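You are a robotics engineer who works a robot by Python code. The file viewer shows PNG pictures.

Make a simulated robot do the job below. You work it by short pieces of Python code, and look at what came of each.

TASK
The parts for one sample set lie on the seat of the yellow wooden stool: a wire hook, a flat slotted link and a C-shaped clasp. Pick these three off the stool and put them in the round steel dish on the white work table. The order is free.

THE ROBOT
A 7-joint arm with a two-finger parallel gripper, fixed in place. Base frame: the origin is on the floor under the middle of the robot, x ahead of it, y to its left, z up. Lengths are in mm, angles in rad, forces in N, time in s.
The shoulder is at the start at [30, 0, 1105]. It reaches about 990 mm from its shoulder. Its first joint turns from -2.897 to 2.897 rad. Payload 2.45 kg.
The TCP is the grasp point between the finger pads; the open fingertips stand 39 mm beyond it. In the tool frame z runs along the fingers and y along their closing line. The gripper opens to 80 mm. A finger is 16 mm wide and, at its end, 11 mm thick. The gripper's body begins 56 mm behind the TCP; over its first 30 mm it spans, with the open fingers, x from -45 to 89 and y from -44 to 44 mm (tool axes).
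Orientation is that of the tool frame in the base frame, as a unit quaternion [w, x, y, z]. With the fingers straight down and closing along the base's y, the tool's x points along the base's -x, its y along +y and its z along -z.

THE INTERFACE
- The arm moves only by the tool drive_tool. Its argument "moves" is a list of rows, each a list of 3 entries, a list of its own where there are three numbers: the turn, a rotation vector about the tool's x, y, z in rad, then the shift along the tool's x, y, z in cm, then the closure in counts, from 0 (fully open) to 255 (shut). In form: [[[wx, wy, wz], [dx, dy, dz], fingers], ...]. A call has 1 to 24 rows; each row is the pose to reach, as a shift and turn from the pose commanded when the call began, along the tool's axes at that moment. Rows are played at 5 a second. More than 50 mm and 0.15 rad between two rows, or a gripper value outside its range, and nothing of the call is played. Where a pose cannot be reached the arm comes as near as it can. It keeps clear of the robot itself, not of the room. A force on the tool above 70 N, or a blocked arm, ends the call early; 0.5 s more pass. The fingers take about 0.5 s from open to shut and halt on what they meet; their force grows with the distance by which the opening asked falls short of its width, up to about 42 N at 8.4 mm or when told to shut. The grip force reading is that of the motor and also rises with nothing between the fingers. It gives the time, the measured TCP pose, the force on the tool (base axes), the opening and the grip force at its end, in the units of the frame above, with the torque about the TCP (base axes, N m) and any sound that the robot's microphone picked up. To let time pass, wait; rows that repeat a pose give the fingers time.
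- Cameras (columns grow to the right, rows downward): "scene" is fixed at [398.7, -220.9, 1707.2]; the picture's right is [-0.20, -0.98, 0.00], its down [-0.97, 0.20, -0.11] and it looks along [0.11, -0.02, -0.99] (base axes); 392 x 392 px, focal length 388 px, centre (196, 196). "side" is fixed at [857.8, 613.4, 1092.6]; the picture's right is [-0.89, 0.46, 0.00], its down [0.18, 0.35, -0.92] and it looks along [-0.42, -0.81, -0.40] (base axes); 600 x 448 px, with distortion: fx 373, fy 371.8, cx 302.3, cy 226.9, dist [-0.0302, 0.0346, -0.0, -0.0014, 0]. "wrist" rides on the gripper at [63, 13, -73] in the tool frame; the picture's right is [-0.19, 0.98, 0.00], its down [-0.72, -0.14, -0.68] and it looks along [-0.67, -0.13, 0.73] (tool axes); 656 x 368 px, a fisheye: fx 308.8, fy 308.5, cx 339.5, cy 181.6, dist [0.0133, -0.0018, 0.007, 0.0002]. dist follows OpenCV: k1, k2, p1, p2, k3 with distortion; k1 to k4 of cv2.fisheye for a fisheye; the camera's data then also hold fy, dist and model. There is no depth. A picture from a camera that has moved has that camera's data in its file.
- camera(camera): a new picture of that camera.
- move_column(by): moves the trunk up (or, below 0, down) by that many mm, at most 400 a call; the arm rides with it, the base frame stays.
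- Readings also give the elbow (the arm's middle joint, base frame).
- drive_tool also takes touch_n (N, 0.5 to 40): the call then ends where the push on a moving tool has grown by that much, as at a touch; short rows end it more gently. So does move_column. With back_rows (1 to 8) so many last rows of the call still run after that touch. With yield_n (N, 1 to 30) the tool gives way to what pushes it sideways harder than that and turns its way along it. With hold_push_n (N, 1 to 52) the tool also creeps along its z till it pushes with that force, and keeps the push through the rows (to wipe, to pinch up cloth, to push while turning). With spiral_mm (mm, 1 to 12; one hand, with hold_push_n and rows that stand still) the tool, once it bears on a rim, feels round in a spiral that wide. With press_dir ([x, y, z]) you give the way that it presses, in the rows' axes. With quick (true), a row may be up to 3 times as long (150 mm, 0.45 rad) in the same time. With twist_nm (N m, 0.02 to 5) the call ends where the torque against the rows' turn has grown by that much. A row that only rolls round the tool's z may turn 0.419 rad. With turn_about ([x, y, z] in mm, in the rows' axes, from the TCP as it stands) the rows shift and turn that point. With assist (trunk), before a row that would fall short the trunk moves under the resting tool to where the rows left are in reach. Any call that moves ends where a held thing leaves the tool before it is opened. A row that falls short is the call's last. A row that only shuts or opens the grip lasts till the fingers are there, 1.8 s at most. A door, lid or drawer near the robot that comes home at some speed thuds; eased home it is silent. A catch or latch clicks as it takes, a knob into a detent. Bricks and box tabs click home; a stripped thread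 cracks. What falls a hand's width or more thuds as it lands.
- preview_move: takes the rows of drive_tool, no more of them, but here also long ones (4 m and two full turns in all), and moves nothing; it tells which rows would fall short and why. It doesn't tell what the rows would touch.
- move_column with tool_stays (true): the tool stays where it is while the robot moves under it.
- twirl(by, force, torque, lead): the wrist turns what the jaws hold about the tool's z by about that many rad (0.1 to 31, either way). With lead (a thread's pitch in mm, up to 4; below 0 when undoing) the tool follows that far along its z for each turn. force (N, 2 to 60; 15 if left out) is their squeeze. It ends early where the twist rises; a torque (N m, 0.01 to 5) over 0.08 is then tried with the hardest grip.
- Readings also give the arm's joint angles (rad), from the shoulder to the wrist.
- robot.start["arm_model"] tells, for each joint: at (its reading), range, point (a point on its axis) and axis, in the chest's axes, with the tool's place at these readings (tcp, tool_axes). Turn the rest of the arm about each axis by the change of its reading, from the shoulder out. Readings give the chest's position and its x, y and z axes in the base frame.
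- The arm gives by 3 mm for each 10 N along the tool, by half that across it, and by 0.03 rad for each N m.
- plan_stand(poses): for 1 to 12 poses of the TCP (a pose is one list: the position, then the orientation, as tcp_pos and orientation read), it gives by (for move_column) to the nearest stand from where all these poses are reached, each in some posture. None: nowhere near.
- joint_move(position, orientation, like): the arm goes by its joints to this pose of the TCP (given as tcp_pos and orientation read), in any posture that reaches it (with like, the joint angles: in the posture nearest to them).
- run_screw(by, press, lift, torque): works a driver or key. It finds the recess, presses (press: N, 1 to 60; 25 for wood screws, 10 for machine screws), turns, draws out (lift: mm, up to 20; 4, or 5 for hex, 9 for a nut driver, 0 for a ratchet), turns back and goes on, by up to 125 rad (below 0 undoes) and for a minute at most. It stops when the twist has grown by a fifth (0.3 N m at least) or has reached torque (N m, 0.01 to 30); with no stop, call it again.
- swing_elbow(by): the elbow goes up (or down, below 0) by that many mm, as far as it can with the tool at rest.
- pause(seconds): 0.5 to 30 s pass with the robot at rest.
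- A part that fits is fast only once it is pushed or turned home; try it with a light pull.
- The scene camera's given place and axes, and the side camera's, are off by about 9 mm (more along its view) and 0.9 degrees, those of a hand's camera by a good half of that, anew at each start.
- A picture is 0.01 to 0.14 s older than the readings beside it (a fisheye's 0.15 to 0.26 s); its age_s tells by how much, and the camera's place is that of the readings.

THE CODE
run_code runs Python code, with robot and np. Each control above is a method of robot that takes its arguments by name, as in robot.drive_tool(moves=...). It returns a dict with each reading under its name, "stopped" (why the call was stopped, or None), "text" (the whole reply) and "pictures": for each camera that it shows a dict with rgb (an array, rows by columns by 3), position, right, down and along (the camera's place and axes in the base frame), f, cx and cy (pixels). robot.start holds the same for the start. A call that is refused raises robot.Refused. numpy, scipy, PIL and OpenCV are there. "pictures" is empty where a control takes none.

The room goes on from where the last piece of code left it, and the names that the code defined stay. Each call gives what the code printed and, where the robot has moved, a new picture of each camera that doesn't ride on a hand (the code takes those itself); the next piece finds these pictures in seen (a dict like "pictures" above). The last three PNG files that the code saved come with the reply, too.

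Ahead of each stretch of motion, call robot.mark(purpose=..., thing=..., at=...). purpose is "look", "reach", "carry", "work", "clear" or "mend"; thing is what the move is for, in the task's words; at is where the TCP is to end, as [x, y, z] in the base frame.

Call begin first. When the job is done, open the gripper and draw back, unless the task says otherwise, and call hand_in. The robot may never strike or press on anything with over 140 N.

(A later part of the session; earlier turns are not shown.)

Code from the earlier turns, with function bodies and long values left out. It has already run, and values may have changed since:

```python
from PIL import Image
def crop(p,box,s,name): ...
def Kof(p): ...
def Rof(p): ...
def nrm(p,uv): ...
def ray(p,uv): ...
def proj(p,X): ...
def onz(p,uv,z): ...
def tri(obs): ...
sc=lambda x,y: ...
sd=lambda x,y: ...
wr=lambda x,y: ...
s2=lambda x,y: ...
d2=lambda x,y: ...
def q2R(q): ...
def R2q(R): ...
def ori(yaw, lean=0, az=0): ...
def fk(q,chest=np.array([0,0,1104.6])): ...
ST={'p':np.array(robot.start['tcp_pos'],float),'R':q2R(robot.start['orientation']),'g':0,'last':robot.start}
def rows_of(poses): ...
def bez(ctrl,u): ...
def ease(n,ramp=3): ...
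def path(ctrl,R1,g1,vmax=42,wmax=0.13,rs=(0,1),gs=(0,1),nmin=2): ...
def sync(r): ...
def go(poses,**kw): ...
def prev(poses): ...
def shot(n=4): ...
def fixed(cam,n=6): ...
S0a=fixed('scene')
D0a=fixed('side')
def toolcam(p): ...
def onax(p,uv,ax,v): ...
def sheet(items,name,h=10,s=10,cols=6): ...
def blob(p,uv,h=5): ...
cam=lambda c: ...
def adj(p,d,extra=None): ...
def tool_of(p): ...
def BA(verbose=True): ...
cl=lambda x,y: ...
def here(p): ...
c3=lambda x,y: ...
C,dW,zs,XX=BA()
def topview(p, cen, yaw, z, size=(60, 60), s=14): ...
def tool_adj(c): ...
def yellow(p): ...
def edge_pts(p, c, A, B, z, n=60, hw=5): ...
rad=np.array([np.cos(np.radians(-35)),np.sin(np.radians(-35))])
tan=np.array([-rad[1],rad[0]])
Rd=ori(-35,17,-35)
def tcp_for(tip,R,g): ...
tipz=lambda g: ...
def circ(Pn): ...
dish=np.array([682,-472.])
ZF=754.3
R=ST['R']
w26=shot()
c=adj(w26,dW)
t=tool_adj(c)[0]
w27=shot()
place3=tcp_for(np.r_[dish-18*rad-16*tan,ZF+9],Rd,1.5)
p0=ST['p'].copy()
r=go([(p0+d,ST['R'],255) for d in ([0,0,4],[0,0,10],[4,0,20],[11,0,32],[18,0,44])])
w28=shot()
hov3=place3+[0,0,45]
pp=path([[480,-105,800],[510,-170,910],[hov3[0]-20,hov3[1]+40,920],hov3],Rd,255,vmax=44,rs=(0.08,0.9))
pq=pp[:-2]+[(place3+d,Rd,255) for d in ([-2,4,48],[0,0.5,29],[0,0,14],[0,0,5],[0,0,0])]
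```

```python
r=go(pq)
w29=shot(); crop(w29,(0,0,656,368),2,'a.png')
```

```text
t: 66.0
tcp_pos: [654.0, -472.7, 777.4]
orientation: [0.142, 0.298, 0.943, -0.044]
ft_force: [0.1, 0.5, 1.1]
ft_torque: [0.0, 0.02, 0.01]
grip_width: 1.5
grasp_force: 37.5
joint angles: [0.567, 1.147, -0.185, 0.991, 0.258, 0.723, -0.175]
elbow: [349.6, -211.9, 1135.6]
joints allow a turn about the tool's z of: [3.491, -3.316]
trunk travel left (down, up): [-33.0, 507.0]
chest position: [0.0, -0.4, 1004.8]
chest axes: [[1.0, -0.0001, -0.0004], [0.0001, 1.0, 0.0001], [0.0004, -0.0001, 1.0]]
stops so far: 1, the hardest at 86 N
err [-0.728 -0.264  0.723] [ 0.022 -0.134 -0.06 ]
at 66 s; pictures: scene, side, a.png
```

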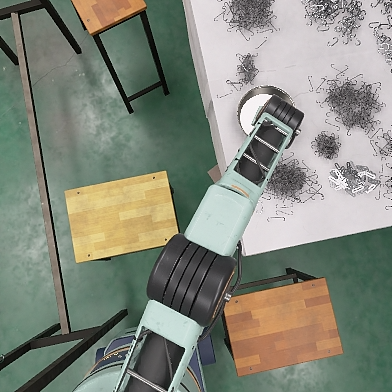

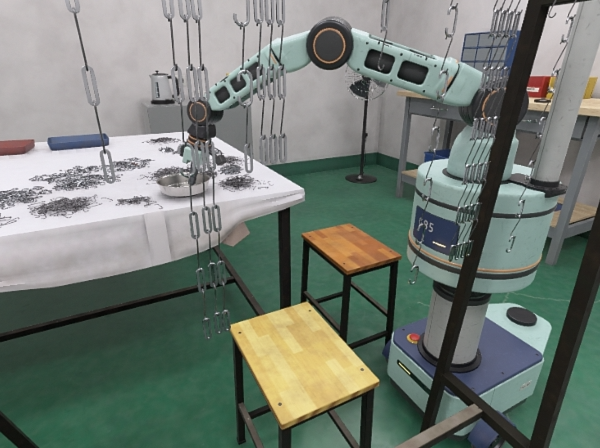

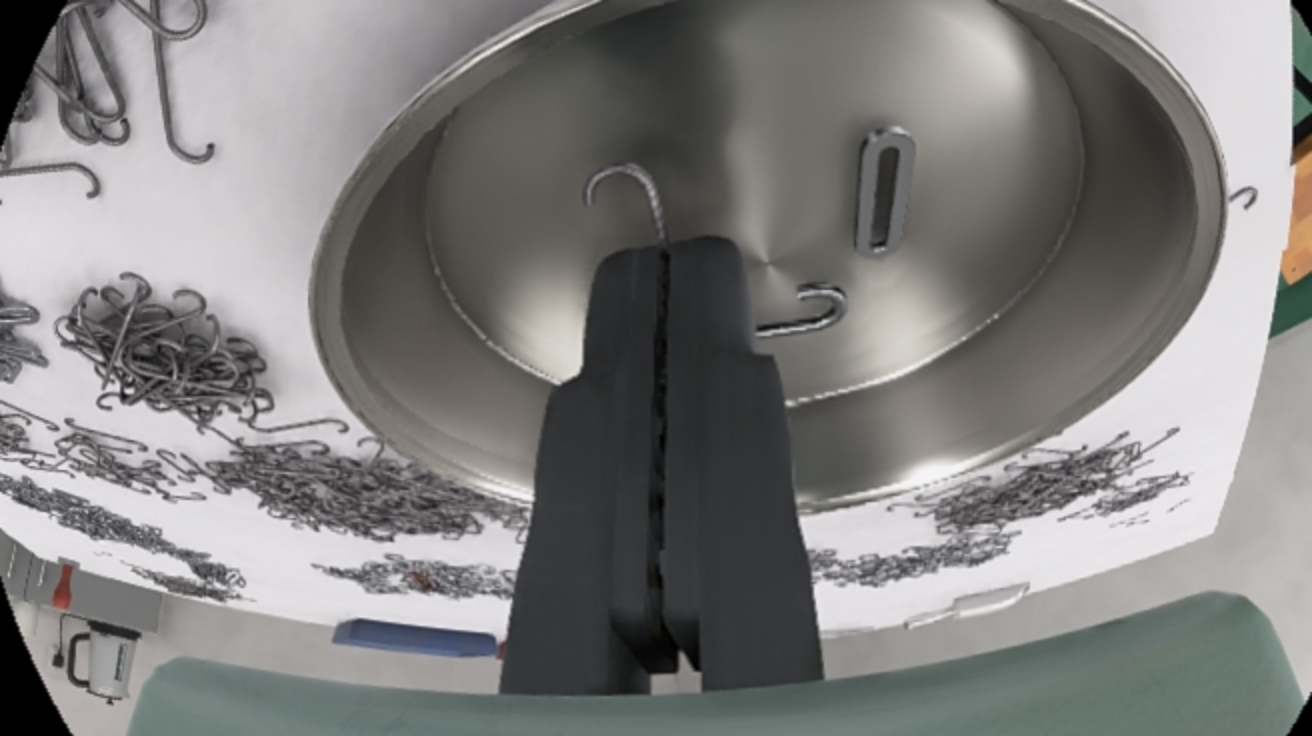

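```python
p0=ST['p'].copy(); end=p0+[-55,58,135]
robot.mark(purpose='clear',thing='wire hook',at=end.tolist())
r=go([(p0+d,Rd,g) for d,g in [([0,0,0],214),([0,0,6],214),([0,0,22],214),([-3,3,48],214),([-13,14,78],214),([-30,32,106],0),([-46,48,126],0),([-53,56,133],0),([-55,58,135],0)]])
w30=shot(); crop(w30,(0,0,656,368),2,'a.png')
Se=fixed('scene'); De=fixed('side')
Image.fromarray(np.hstack([S0a['rgb'],Se['rgb']])).resize((1568,784),Image.BICUBIC).save('b.png')
Image.fromarray(np.clip(128+2*(De['rgb'].astype(int)-D0a['rgb']),0,255).astype(np.uint8)).resize((1200,896)).save('c.png')
```

```text
t: 68.6
tcp_pos: [601.1, -414.1, 910.9]
orientation: [0.144, 0.298, 0.943, -0.046]
ft_force: [-1.3, 0.5, -0.3]
ft_torque: [0.03, 0.03, 0.01]
grip_width: 80.0
grasp_force: 0.1
joint angles: [0.501, 0.764, -0.209, 1.379, 0.227, 0.716, -0.169]
elbow: [295.7, -155.0, 1270.9]
joints allow a turn about the tool's z of: [3.665, -3.491]
trunk travel left (down, up): [-33.0, 507.0]
chest position: [-0.1, -0.4, 1004.8]
chest axes: [[1.0, -0.0001, -0.0003], [0.0001, 1.0, 0.0001], [0.0003, -0.0001, 1.0]]
stops so far: 1, the hardest at 86 N
err [ 1.372  0.336 -0.777] [-0.263 -0.282 -0.082]
at 69 s; pictures: scene, side, a.png, b.png, c.png
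```

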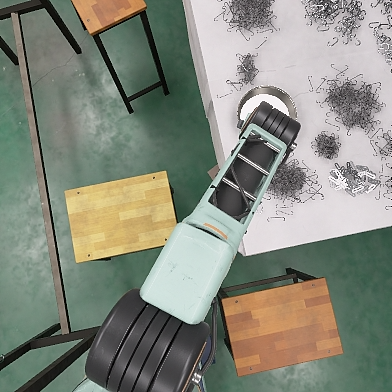

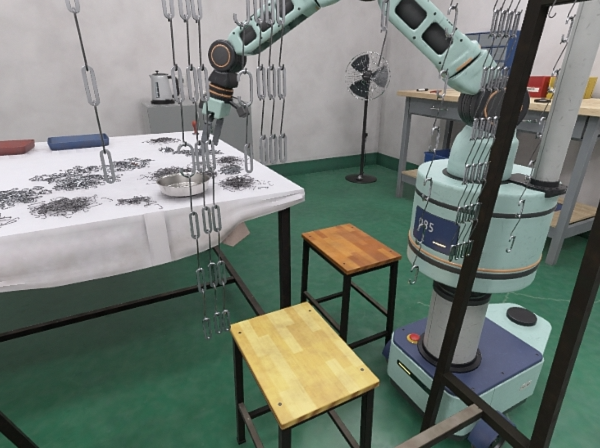

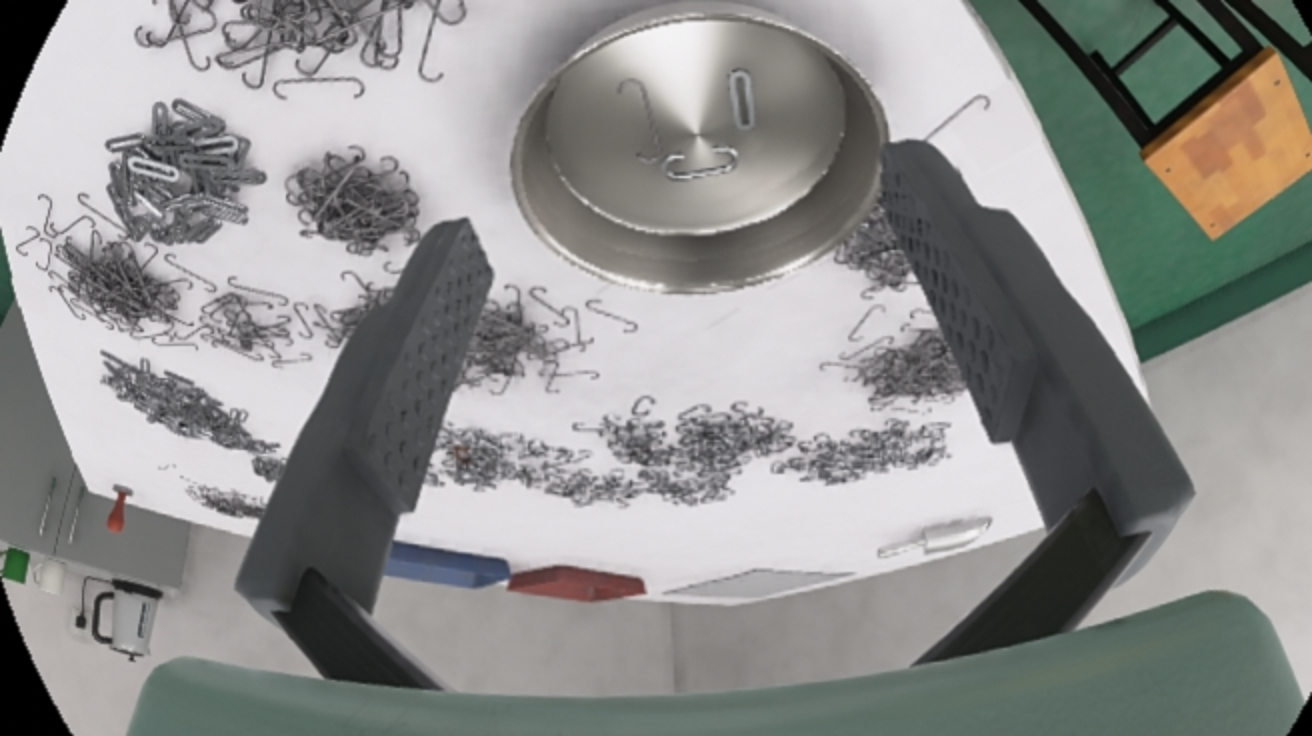

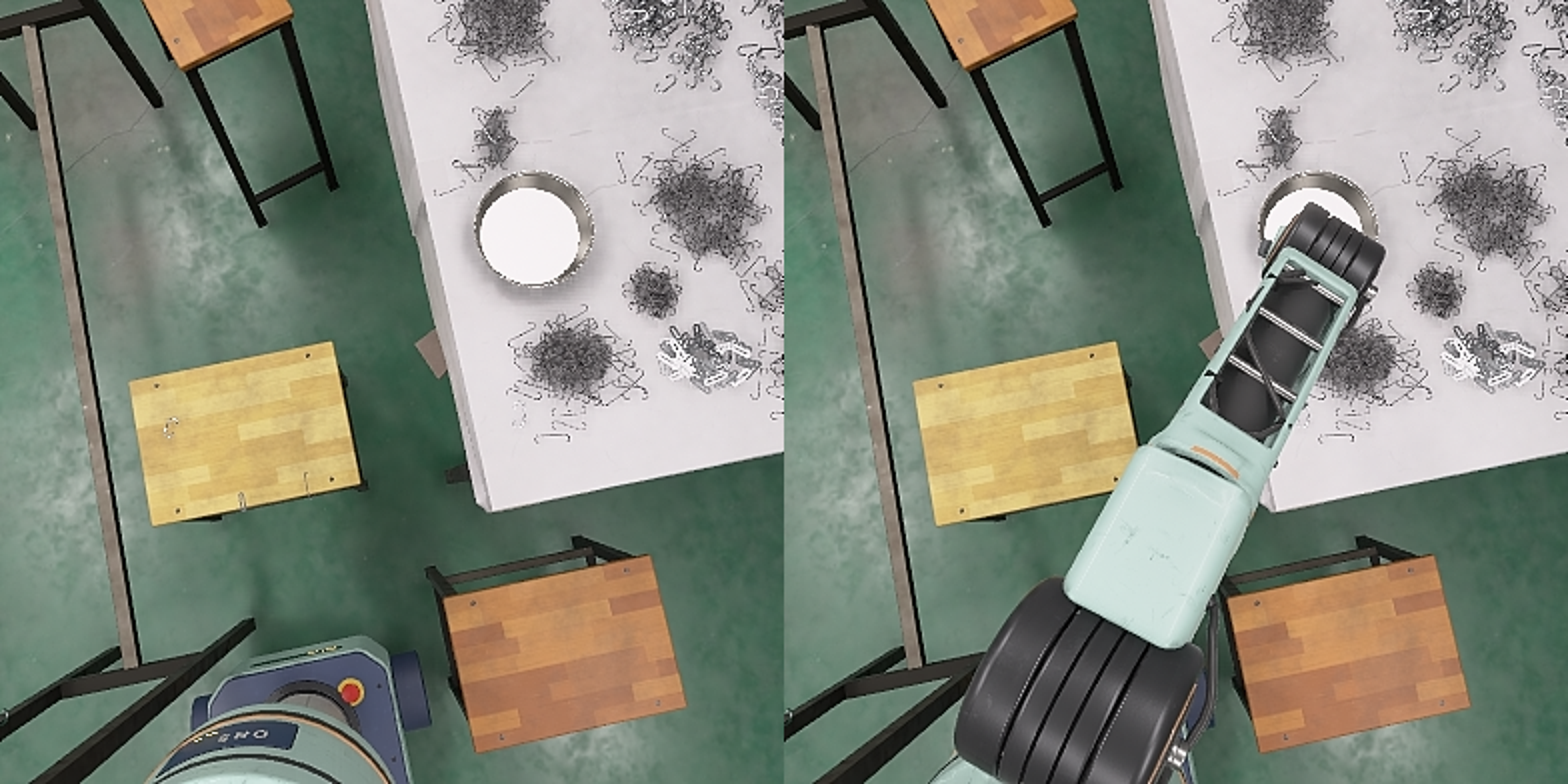

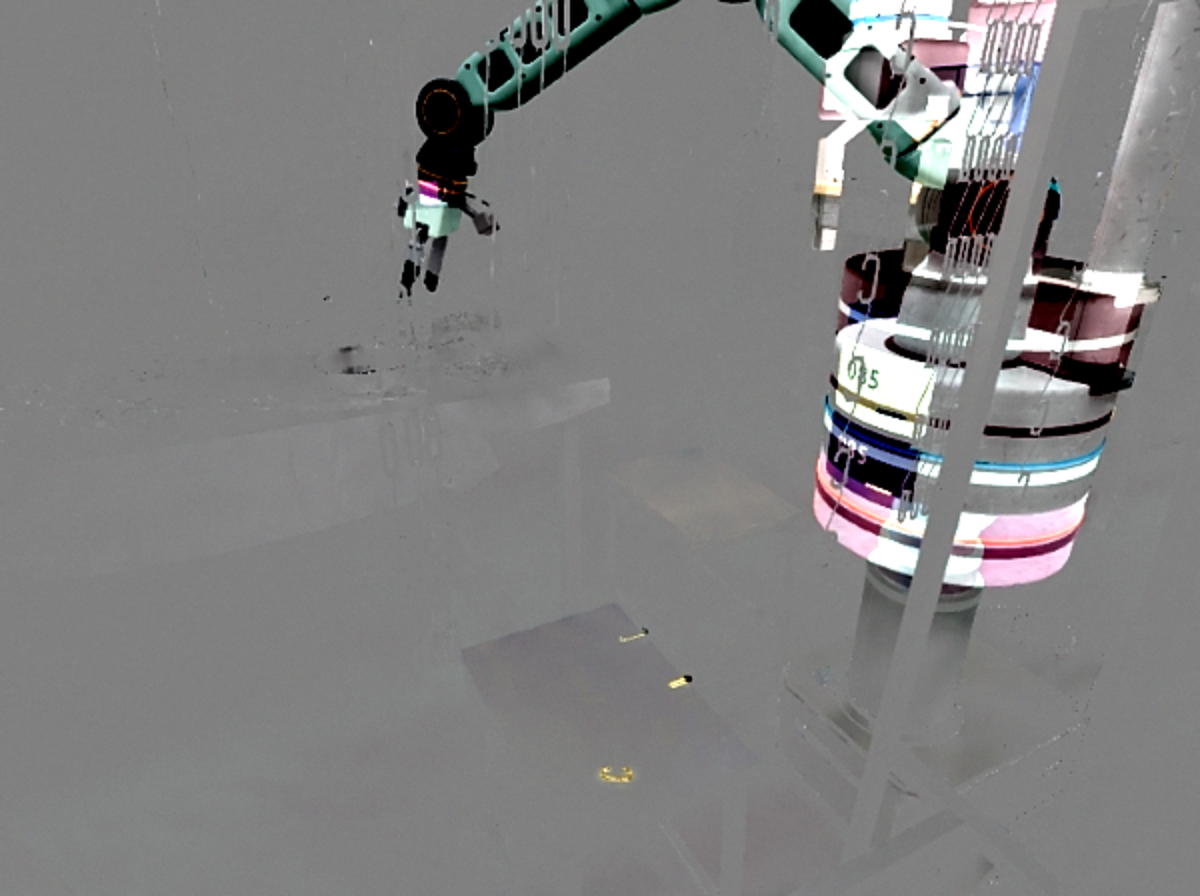

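Request:
hand_in()

```text
Handed in.
```

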